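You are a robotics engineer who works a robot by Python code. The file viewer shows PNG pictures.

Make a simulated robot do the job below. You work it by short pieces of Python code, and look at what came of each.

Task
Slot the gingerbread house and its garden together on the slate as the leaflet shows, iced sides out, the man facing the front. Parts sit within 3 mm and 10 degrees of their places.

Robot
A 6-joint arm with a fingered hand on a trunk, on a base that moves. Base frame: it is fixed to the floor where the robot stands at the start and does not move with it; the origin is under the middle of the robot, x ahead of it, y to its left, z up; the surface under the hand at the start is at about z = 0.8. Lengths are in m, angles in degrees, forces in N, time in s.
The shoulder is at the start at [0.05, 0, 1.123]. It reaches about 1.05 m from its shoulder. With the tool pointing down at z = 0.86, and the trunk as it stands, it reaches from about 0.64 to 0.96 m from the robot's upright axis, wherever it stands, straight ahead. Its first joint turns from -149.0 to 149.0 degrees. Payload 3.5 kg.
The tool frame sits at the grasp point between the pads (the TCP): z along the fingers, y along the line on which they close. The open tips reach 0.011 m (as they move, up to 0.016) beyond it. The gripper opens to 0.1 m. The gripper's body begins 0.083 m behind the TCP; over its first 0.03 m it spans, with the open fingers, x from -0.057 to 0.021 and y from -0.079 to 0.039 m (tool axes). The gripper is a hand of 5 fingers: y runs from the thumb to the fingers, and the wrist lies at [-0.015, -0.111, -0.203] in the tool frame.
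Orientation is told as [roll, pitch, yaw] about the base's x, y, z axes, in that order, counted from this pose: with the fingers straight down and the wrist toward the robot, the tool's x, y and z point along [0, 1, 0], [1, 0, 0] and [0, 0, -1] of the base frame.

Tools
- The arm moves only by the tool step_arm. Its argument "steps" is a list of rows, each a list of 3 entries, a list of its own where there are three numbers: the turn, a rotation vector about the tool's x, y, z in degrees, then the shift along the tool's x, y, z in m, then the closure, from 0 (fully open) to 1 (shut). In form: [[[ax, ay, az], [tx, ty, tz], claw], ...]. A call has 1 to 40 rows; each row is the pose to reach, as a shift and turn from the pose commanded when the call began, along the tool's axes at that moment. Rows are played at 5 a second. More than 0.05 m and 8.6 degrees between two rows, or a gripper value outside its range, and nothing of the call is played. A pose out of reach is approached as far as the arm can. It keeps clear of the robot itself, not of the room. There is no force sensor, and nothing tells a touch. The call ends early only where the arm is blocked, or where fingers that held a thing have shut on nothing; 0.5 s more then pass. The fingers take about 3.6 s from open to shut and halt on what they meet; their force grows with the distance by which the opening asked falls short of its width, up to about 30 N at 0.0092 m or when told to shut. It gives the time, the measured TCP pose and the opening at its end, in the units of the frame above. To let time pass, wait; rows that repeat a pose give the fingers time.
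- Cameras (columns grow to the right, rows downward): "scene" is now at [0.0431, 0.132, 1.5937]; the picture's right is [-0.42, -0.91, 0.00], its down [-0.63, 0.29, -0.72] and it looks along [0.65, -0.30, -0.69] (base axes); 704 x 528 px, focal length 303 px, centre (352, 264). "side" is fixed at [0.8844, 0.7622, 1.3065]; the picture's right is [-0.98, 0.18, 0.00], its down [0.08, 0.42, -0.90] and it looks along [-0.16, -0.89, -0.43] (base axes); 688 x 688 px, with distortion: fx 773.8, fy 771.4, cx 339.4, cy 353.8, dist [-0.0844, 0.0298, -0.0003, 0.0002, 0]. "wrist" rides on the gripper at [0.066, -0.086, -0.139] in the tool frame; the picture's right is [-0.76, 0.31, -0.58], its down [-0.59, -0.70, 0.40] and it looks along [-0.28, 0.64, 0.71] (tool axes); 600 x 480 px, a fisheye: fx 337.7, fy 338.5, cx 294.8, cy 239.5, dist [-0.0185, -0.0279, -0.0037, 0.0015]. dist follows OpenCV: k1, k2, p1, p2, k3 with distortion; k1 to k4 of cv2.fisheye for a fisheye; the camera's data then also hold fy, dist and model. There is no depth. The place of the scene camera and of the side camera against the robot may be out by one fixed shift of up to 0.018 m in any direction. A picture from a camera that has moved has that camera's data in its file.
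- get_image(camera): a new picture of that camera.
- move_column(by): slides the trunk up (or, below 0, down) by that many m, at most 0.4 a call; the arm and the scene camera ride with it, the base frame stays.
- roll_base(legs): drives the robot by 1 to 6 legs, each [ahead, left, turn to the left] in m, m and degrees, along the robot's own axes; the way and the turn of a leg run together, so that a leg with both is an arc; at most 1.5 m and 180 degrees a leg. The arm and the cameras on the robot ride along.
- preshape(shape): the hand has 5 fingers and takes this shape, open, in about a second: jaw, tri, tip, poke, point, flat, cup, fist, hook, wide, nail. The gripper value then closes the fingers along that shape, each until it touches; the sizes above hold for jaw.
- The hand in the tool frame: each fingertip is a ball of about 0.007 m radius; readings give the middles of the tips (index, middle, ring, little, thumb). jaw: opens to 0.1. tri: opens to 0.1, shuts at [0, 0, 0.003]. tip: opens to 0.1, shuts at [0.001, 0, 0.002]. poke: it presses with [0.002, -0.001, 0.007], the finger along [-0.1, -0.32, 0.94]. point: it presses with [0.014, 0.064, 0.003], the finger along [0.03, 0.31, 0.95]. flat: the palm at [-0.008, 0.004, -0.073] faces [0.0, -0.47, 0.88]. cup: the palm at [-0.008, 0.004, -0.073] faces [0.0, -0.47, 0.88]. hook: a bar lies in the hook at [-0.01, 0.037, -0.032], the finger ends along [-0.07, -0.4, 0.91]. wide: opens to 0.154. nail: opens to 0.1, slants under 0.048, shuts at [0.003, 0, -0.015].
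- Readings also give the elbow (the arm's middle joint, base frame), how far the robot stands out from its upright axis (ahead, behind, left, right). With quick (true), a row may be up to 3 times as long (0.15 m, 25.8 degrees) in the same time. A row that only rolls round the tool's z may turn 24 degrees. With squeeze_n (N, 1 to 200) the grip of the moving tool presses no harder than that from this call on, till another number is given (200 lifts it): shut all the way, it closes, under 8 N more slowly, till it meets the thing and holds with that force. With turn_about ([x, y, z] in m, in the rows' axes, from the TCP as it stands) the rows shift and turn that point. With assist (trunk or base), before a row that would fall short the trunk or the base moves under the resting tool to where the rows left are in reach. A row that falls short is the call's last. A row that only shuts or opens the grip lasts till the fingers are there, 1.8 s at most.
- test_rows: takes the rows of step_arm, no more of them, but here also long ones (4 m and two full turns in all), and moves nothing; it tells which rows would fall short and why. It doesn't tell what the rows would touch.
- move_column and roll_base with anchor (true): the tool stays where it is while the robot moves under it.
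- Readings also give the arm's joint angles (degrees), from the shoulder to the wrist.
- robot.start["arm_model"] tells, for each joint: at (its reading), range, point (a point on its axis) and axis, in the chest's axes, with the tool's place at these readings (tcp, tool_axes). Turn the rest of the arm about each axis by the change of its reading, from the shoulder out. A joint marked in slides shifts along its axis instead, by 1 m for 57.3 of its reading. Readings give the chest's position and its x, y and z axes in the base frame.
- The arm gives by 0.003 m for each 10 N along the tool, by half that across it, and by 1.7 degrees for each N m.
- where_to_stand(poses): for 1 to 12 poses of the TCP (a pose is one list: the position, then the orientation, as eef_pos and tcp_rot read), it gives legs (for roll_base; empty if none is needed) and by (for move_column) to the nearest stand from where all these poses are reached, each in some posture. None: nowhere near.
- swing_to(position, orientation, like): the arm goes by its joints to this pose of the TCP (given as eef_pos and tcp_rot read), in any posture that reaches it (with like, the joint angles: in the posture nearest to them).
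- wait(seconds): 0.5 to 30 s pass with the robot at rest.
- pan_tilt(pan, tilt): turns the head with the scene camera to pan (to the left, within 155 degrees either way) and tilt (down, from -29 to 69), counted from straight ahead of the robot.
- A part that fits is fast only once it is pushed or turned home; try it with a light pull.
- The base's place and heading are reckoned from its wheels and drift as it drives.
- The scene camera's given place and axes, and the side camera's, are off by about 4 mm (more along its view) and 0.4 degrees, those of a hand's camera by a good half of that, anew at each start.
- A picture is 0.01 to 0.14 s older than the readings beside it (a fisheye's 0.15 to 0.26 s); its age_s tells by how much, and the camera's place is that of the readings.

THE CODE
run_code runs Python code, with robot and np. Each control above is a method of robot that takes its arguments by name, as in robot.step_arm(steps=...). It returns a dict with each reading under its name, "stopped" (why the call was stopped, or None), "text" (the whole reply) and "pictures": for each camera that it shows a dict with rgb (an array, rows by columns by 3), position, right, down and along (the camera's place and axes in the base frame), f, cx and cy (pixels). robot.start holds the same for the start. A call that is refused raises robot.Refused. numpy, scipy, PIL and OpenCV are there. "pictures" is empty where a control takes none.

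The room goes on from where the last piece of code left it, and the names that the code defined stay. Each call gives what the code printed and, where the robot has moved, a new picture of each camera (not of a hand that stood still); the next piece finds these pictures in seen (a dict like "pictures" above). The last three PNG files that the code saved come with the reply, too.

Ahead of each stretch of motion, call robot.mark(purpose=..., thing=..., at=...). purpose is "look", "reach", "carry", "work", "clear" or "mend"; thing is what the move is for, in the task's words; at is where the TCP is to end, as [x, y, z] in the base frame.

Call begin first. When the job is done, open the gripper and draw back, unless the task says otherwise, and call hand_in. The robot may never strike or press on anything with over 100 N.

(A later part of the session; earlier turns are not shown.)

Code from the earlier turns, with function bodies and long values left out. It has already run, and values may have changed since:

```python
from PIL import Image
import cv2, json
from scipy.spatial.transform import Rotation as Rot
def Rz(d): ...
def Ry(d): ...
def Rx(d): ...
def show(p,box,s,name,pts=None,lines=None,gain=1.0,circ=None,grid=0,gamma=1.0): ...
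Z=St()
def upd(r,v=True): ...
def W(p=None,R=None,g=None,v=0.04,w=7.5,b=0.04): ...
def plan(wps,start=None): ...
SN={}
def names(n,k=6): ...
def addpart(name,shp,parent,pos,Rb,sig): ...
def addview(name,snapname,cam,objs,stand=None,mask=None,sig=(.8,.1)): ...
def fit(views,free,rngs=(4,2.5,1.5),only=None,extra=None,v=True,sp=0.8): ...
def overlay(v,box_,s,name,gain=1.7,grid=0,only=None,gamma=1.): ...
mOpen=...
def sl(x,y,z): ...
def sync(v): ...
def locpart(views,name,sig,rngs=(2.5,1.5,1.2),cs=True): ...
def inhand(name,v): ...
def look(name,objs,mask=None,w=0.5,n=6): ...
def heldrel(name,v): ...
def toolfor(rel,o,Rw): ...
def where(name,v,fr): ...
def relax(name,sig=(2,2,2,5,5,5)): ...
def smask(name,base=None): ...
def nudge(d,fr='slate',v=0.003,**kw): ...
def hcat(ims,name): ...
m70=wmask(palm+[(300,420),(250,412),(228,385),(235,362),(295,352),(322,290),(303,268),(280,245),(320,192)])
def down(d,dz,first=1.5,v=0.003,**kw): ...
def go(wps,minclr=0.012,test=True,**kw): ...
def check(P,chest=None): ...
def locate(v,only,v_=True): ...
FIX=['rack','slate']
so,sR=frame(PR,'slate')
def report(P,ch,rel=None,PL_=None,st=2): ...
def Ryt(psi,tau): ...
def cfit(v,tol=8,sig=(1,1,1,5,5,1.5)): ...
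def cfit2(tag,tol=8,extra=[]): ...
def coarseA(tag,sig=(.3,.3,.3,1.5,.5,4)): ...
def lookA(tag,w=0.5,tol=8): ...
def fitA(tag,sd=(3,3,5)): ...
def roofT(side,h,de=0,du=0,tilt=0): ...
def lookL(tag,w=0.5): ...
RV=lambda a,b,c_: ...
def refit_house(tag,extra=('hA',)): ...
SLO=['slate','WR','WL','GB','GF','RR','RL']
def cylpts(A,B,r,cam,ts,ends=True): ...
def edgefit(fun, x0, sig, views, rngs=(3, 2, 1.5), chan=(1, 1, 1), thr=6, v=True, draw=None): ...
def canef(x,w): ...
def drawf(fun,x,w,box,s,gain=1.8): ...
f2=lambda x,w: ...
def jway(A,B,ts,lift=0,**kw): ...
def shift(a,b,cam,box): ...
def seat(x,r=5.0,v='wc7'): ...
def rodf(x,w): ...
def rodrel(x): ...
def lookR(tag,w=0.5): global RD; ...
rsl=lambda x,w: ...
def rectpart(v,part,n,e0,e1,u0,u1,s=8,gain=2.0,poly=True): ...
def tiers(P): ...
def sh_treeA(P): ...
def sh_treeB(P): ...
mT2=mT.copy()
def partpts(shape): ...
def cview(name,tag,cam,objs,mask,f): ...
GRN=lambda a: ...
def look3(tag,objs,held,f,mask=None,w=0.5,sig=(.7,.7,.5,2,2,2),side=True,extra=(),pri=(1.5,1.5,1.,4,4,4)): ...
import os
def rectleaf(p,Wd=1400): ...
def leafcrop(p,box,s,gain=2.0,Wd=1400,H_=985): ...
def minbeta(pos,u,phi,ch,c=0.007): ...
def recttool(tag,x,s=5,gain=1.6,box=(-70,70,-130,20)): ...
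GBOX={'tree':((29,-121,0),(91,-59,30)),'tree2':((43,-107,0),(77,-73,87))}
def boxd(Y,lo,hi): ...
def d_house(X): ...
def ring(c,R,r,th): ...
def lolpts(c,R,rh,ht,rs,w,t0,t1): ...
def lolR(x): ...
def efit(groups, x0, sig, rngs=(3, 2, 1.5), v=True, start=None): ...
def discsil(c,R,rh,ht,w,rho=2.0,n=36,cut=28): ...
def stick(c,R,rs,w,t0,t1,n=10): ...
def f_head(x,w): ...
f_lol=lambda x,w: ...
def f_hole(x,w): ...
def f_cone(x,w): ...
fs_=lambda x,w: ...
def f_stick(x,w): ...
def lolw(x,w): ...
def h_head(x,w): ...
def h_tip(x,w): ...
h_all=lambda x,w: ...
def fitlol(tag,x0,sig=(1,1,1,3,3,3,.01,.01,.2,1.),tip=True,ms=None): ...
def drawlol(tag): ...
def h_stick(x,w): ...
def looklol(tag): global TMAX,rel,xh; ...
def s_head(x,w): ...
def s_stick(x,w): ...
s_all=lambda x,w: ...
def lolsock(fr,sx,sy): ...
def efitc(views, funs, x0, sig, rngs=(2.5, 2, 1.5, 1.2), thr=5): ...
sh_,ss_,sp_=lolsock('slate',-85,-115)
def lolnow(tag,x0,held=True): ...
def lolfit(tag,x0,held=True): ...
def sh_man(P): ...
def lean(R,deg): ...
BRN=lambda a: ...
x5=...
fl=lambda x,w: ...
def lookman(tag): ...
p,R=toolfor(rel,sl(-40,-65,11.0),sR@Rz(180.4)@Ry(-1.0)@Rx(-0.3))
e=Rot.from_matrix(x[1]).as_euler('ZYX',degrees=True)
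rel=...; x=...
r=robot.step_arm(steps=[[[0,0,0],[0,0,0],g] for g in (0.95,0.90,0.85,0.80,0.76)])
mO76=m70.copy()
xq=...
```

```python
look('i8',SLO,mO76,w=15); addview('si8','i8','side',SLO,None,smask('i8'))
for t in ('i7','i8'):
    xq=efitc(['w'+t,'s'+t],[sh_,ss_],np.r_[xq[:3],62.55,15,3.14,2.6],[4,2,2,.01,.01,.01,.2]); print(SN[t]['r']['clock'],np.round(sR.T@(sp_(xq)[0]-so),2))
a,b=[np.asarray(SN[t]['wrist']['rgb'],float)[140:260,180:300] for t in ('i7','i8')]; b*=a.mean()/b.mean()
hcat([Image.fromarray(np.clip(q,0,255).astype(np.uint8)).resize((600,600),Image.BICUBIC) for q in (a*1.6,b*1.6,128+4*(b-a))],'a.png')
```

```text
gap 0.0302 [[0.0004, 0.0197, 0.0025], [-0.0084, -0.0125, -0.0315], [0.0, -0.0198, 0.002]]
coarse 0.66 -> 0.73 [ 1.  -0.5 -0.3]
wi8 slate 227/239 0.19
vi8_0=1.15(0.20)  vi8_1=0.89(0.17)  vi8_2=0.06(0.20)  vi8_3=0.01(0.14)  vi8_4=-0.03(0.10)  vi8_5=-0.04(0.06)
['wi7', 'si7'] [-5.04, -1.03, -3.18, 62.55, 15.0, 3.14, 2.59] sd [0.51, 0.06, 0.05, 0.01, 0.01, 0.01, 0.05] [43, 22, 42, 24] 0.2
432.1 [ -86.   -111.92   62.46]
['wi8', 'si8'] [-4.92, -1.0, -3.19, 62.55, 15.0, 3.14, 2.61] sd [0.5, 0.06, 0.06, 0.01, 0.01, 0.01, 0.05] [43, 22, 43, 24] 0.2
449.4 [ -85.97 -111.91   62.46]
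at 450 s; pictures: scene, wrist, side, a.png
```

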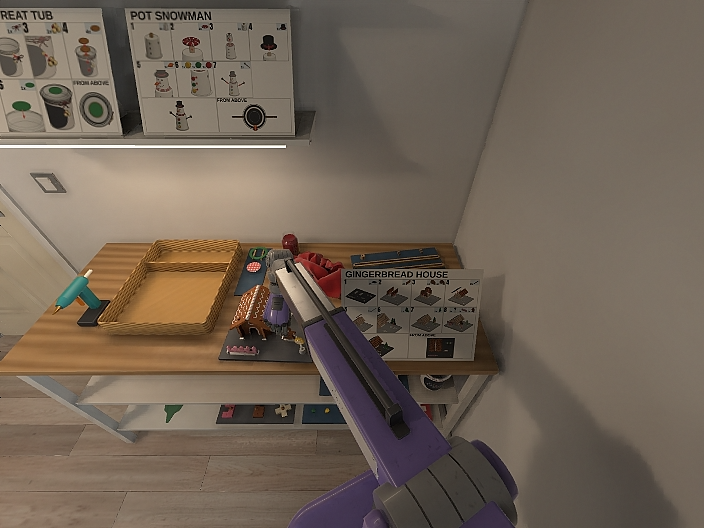

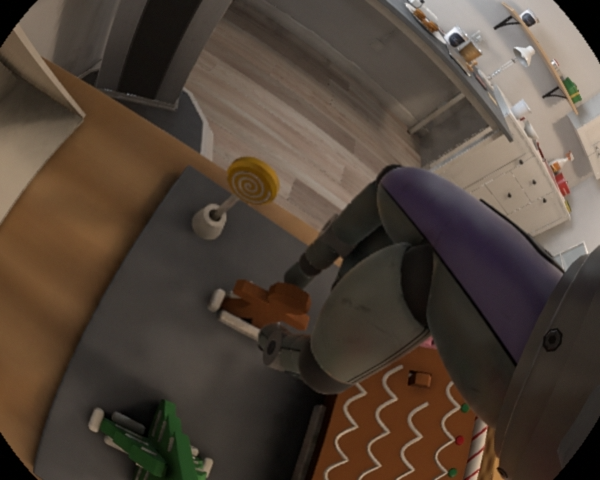

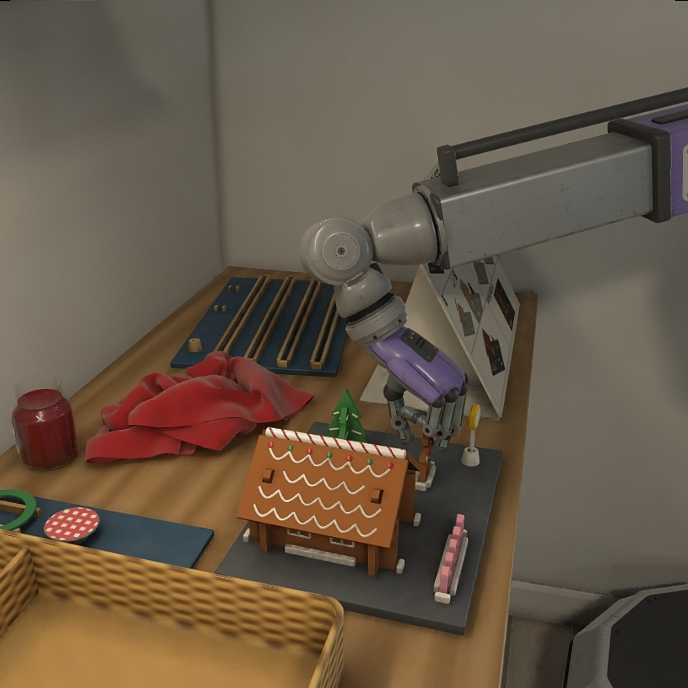

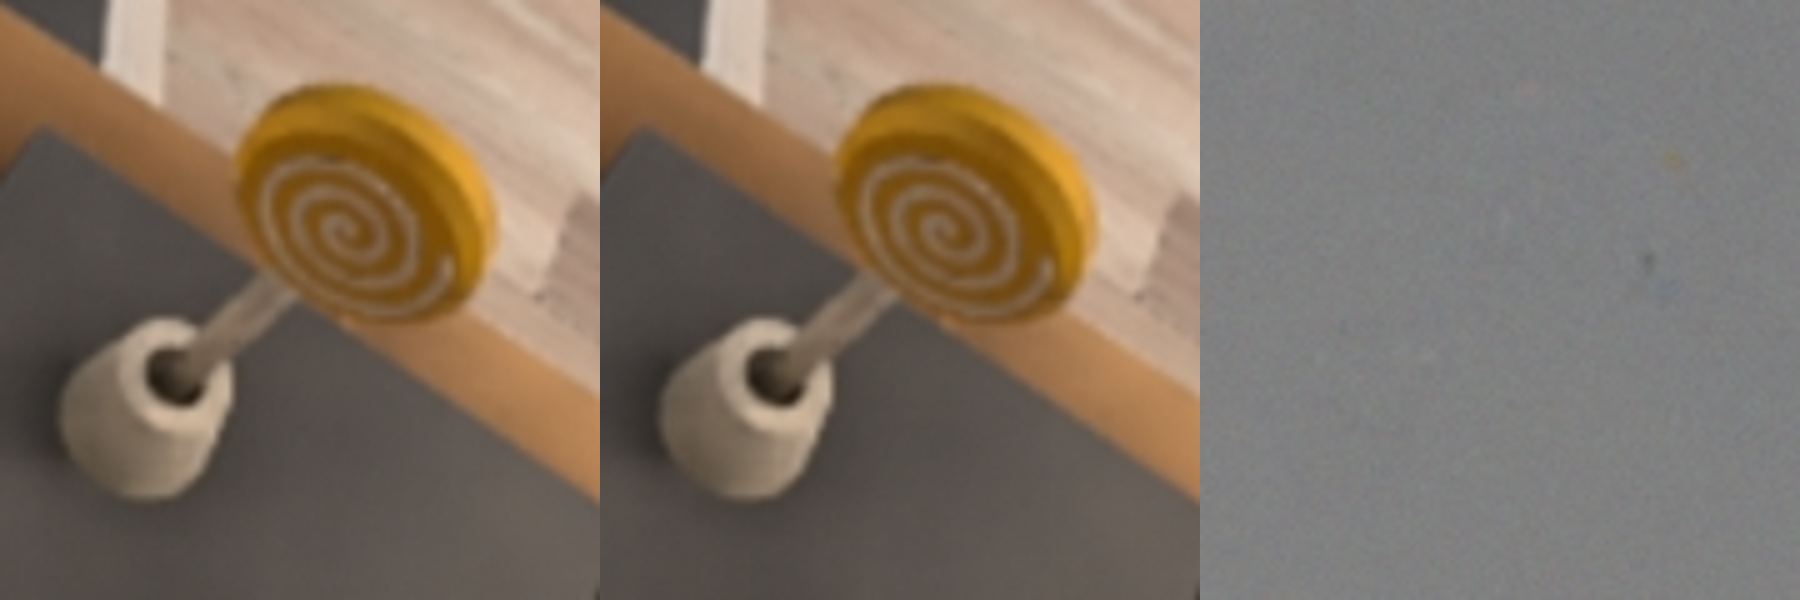

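```python
sync('wi8'); GBOX['man']=((-45,-90,0),(-36,-40,65))
pE=sl(-30,-60,215)
wps=[W(Z.p+[0,0,0.035],g=0.70,v=0.015,b=0.015),W(pE,lean(Z.R,14),g=0.0,v=0.03)]
P=plan(wps); check(P); report(P,Z.chest)
robot.mark(purpose='clear',thing='gingerbread man',at=pE.tolist())
go(wps)
look('i9',SLO,mOpen); addview('si9','i9','side',SLO+['rack'],None,smask('i9'))
for n in SLO[1:]: relax(n,(.7,.7,.7,1,1,1))
fit(['si9','wi9'],sum([names(n+'_') for n in SLO[1:]],[]),rngs=(1.5,1.2),only=SLO[1:])
for n in SLO[1:]: where(n,'wi9','slate')
overlay('si9',(200,370,520,640),3.4,'a.png',gain=1.25)
show(SN['i9']['scene'],(205,270,335,375),8,'b.png',gain=1.5)
```

```text
sync [ 0.07 -0.04 -0.27] [-0.    0.01  0.  ]
rows 17 ok True qmin [  -6.4   78.6    0.     9.6   12.8 -109.  -144.3] qmax [  -4.    93.4    0.    12.4   19.  -106.7 -140.6] leaf clr 0.078 at 2 self 11.0
[0.58  0.33  0.868] [  -4.   79.    0.   12.   19. -107. -144.] part  hand ('house', 0)
[0.58  0.33  0.893] [  -4.   81.    0.   12.   19. -109. -144.] part  hand ('house', 6)
[0.581 0.331 0.919] [  -4.   83.    0.   12.   18. -109. -143.] part  hand ('house', 32)
[0.582 0.332 0.938] [  -5.   85.    0.   11.   17. -109. -142.] part  hand ('house', 52)
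[0.583 0.332 0.958] [  -5.   87.    0.   11.   16. -109. -142.] part  hand ('house', 72)
[0.585 0.333 0.978] [  -5.   89.    0.   10.   15. -109. -142.] part  hand ('house', 92)
[0.586 0.333 0.998] [  -6.   91.    0.   10.   14. -109. -141.] part  hand ('house', 112)
[0.587 0.334 1.018] [  -6.   93.    0.   10.   13. -109. -141.] part  hand ('house', 131)
[0.588 0.334 1.026] [  -6.   93.    0.   10.   13. -109. -141.] part  hand ('house', 137)
[0.588 0.334 1.026] [  -6.   93.    0.   10.   13. -109. -141.] part  hand ('house', 137)
rows 17 ok True qmin [  -6.4   78.6    0.     9.6   12.8 -109.  -144.3] qmax [  -4.    93.4    0.    12.4   19.  -106.7 -140.6] leaf clr 0.078 at 2 self 11.0
t 453.7 stopped None pos [0.6723, 0.055, 1.0239] [-0.6, 17.2, 148.9] gap 0.0985 q [-6.3, 93.3, 0.0, 9.3, 12.9, -108.6, -140.8] chest [0.0285, -0.0244, 1.2142] err mm [-1.5  0.3 -1.7] deg [ 0.09  0.02 -0.03]
gap 0.1 [[-0.0002, 0.0559, -0.0004], [-0.0084, -0.0125, -0.0315], [-0.0001, -0.0579, 0.0026]]
coarse 0.67 -> 0.73 [-0.1 -2.2 -0.2]
wi9 slate 240/245 0.18
vi9_0=-0.13(0.57)  vi9_1=-0.61(0.55)  vi9_2=0.21(0.39)  vi9_3=-0.02(0.14)  vi9_4=-0.00(0.14)  vi9_5=-0.09(0.07)
si9 WR 39/41 0.38|WL 52/56 0.13|GB 40/43 0.10|GF 43/44 0.08|RR 52/63 0.48|RL 233/253 0.20|TA 32/34 0.25|TB 72/85 0.15|FE 89/99 0.23|MA 58/62 0.33
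wi9 WL 1/1 0.96|GB 25/26 0.20|GF 16/16 0.28|RR 125/132 0.16|RL 55/67 0.28|TA 59/67 0.46|TB 71/76 0.36|FE 16/17 0.29|MA 62/72 0.41
WR in slate [30.44 16.84  0.74] yaw,pitch,roll [-89.85  -0.06  -0.5 ]
WL in slate [30.61 92.27  1.06] yaw,pitch,roll [89.67  0.3   0.14]
GB in slate [84.57 53.54 -0.15] yaw,pitch,roll [-0.52  0.2   0.24]
GF in slate [-24.65  54.22  -0.02] yaw,pitch,roll [-179.81   -1.51   -0.2 ]
RR in slate [ 30.57 -14.38  47.45] yaw,pitch,roll [-90.24 -49.65  -0.04]
RL in slate [ 30.9  121.76  47.85] yaw,pitch,roll [ 88.92 -49.46   0.5 ]
TA in slate [ 59.97 -90.56  -0.17] yaw,pitch,roll [-0.   -0.24  0.79]
TB in slate [ 60.29 -89.38   0.3 ] yaw,pitch,roll [-88.3    1.11  -0.03]
FE in slate [-95.07  75.37  -0.71] yaw,pitch,roll [-0.38 -0.1   0.4 ]
MA in slate [-40.34 -65.48   0.02] yaw,pitch,roll [-179.44    0.24   -0.25]
at 454 s; pictures: scene, wrist, side, a.png, b.png
```

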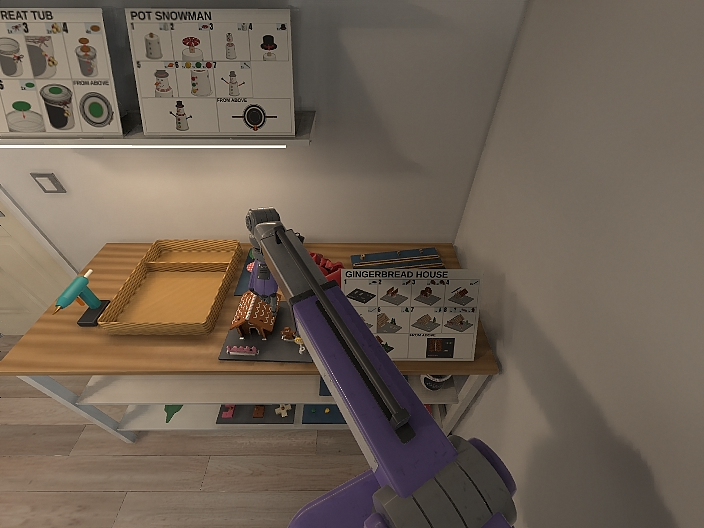

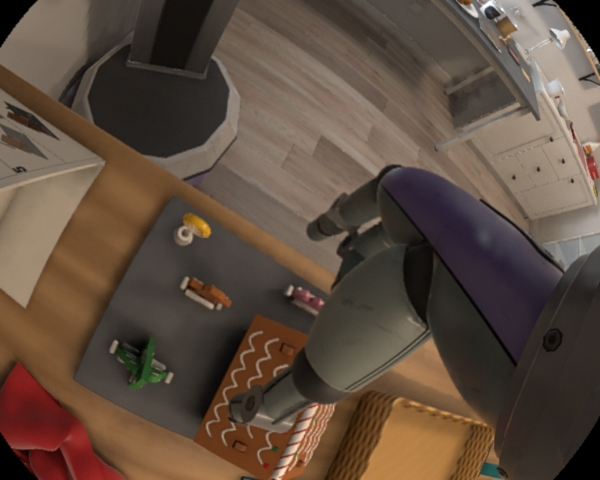

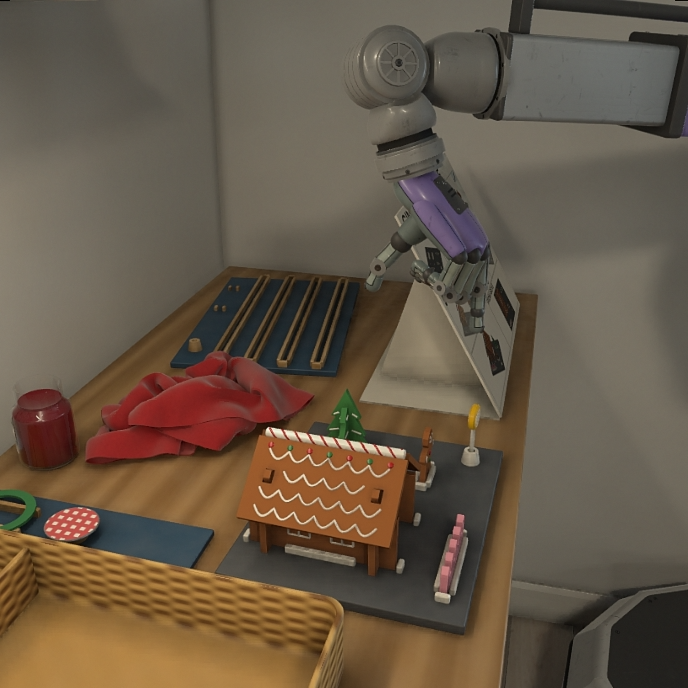

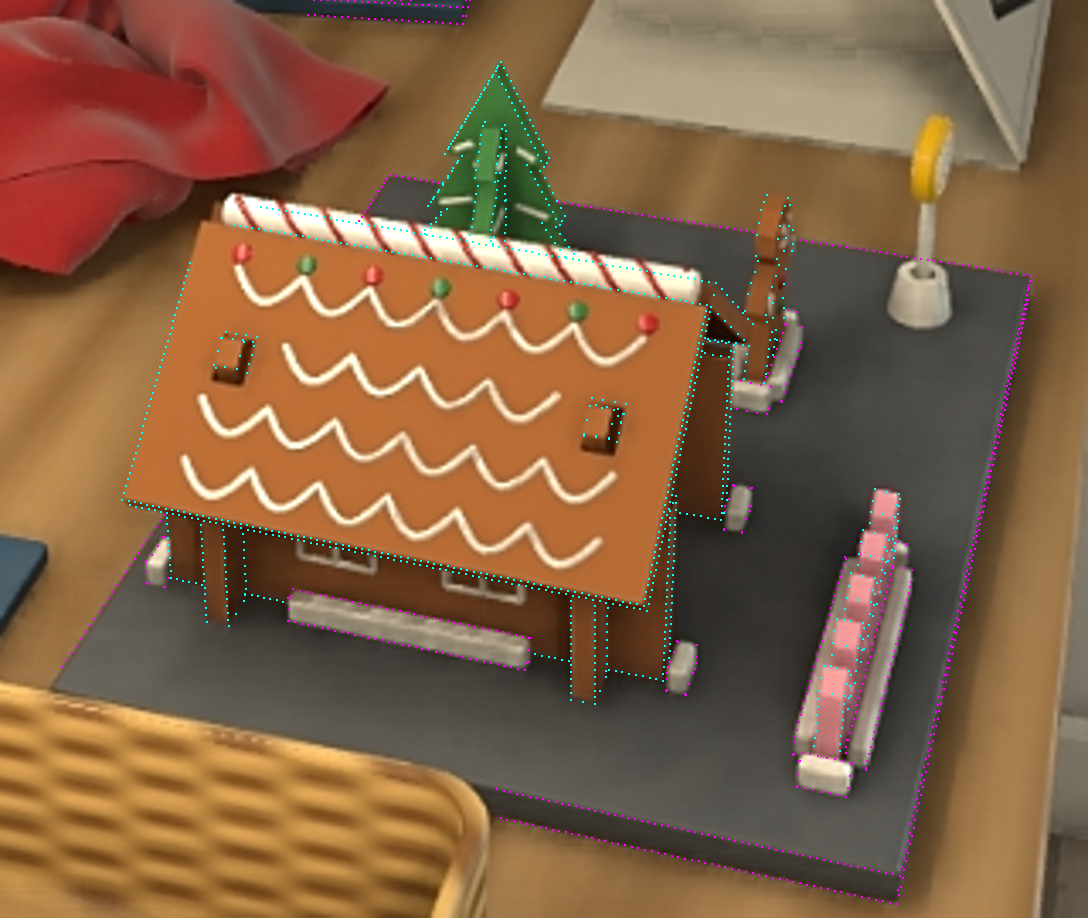

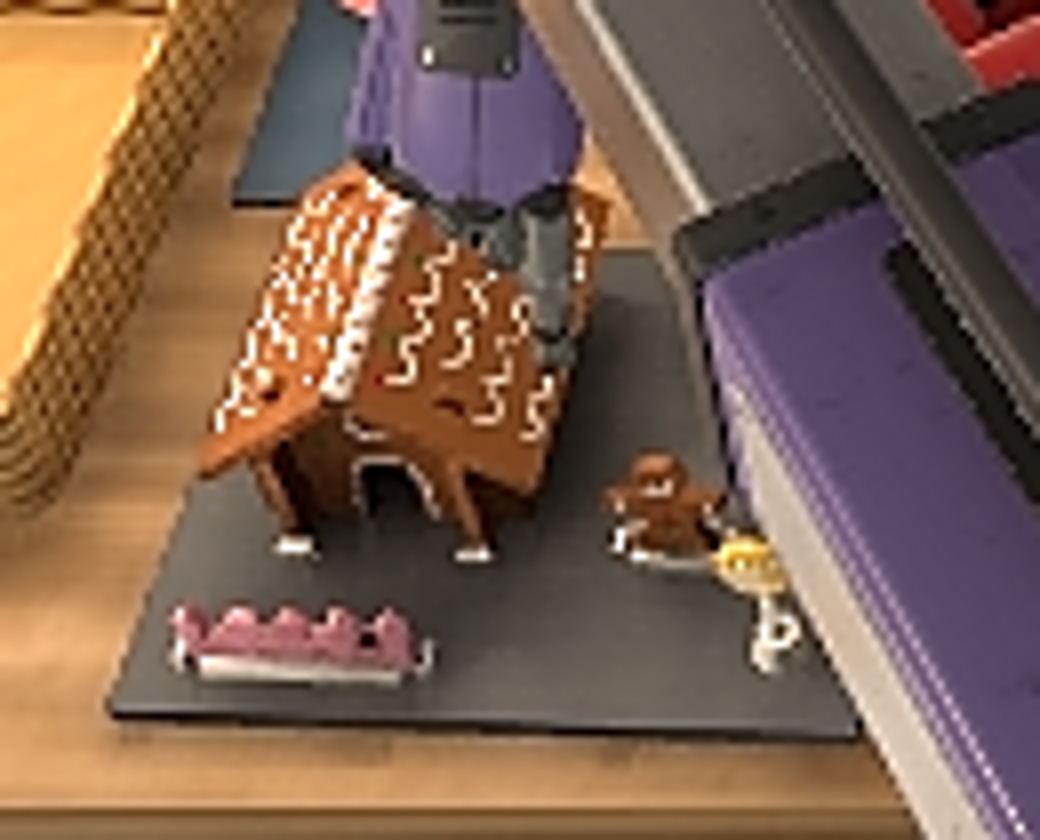

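```python
xq=efitc(['wi9','si9'],[sh_,ss_],np.r_[xq[:3],62.55,15,3.14,2.6],[4,2,2,.01,.01,.01,.2]); print(np.round(sR.T@(sp_(xq)[0]-so),2))
for nm,box in dict(cloth=(85,350,315,465),jar=(5,380,85,475),mat=(0,495,215,560),basket=(0,570,340,688),leaflet=(355,350,470,420),rack=(170,335,290,378),slate=(380,590,500,640)).items():
    print(nm,end=' '); print(shift('0','i9','side',box))
hcat([show(SN['i9']['wrist'],(265,270,335,330),9,None,gain=1.7),show(SN['i9']['wrist'],(160,200,250,320),4.5,None,gain=1.6),show(SN['i9']['wrist'],(95,320,185,400),6.75,None,gain=1.9)],'a.png')
hcat([show(SN[t]['side'],(0,130,560,688),1.5,None,gain=1.2) for t in ('0','i9')],'b.png')
```

```text
['wi9', 'si9'] [-7.35, -0.47, -2.51, 62.55, 15.01, 3.14, 2.77] sd [0.55, 0.08, 0.1, 0.01, 0.01, 0.01, 0.1] [48, 13, 44, 24] 0.3
[ -85.45 -112.56   62.5 ]
cloth (array([-0.22, -0.19], dtype=float32), 0.684)
jar (array([-0.01,  0.01], dtype=float32), 1.0)
mat (array([-0.02, -0.01], dtype=float32), 0.999)
basket (array([0.01, 0.01], dtype=float32), 0.996)
leaflet (array([ 0.42, -0.09], dtype=float32), 0.656)
rack (array([-0.21, -0.07], dtype=float32), 0.875)
slate (array([0.12, 0.02], dtype=float32), 0.972)
at 454 s; pictures: a.png, b.png
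```

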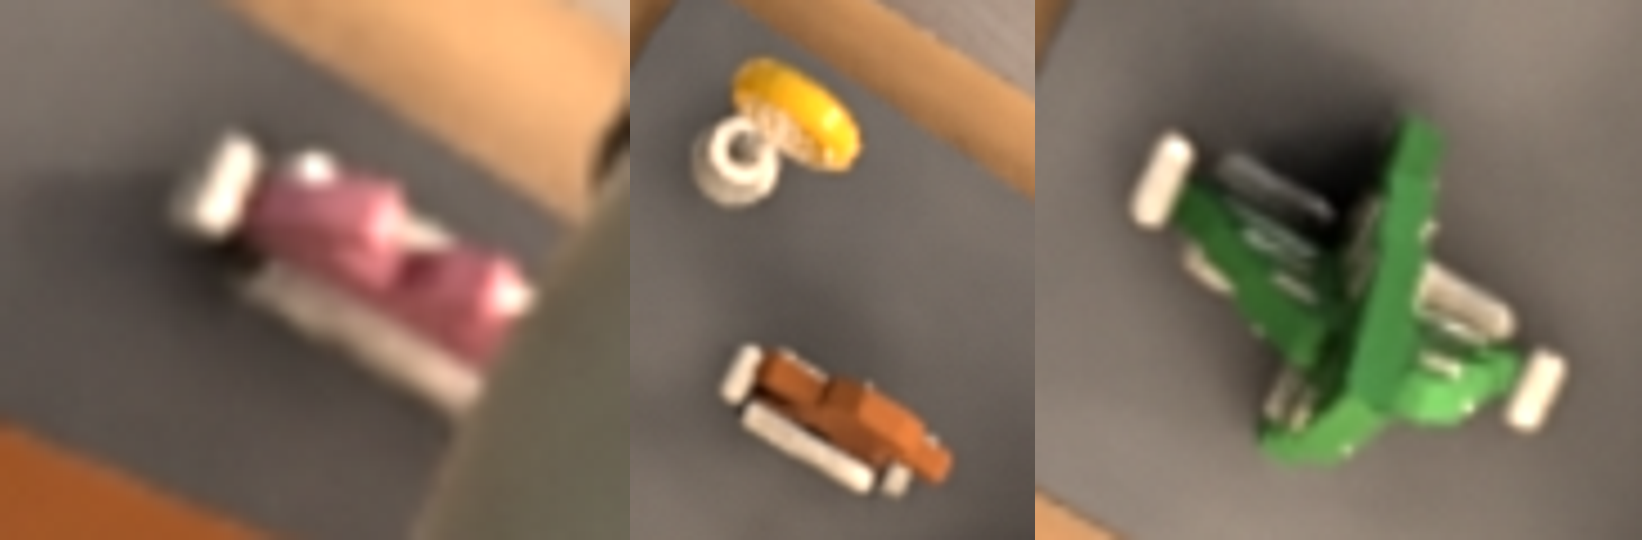

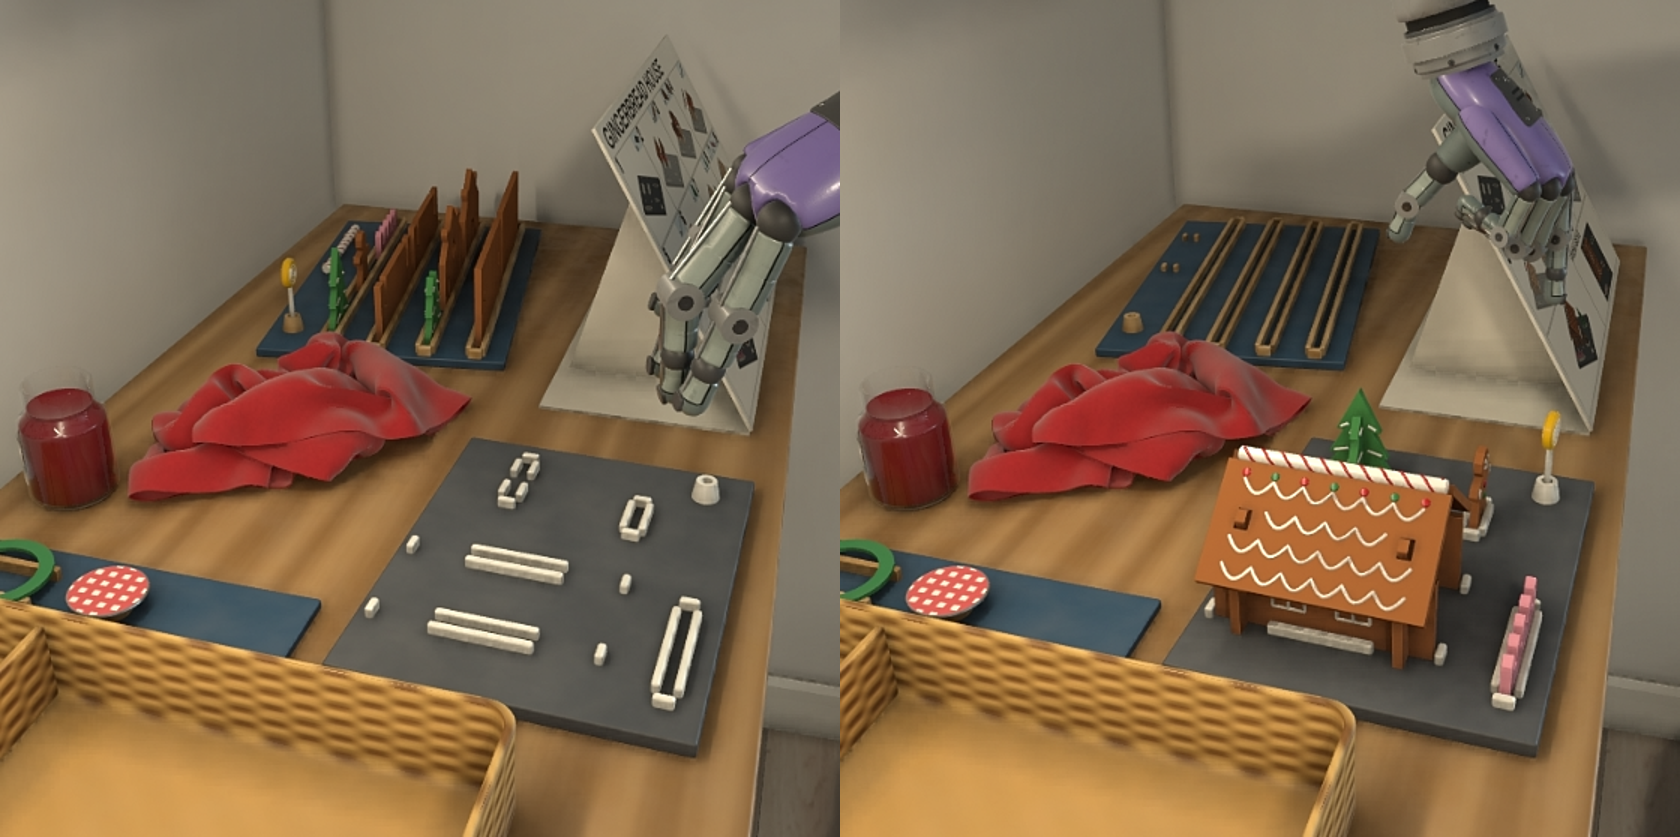

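Request:
hand_in()

```text
Handed in.
```

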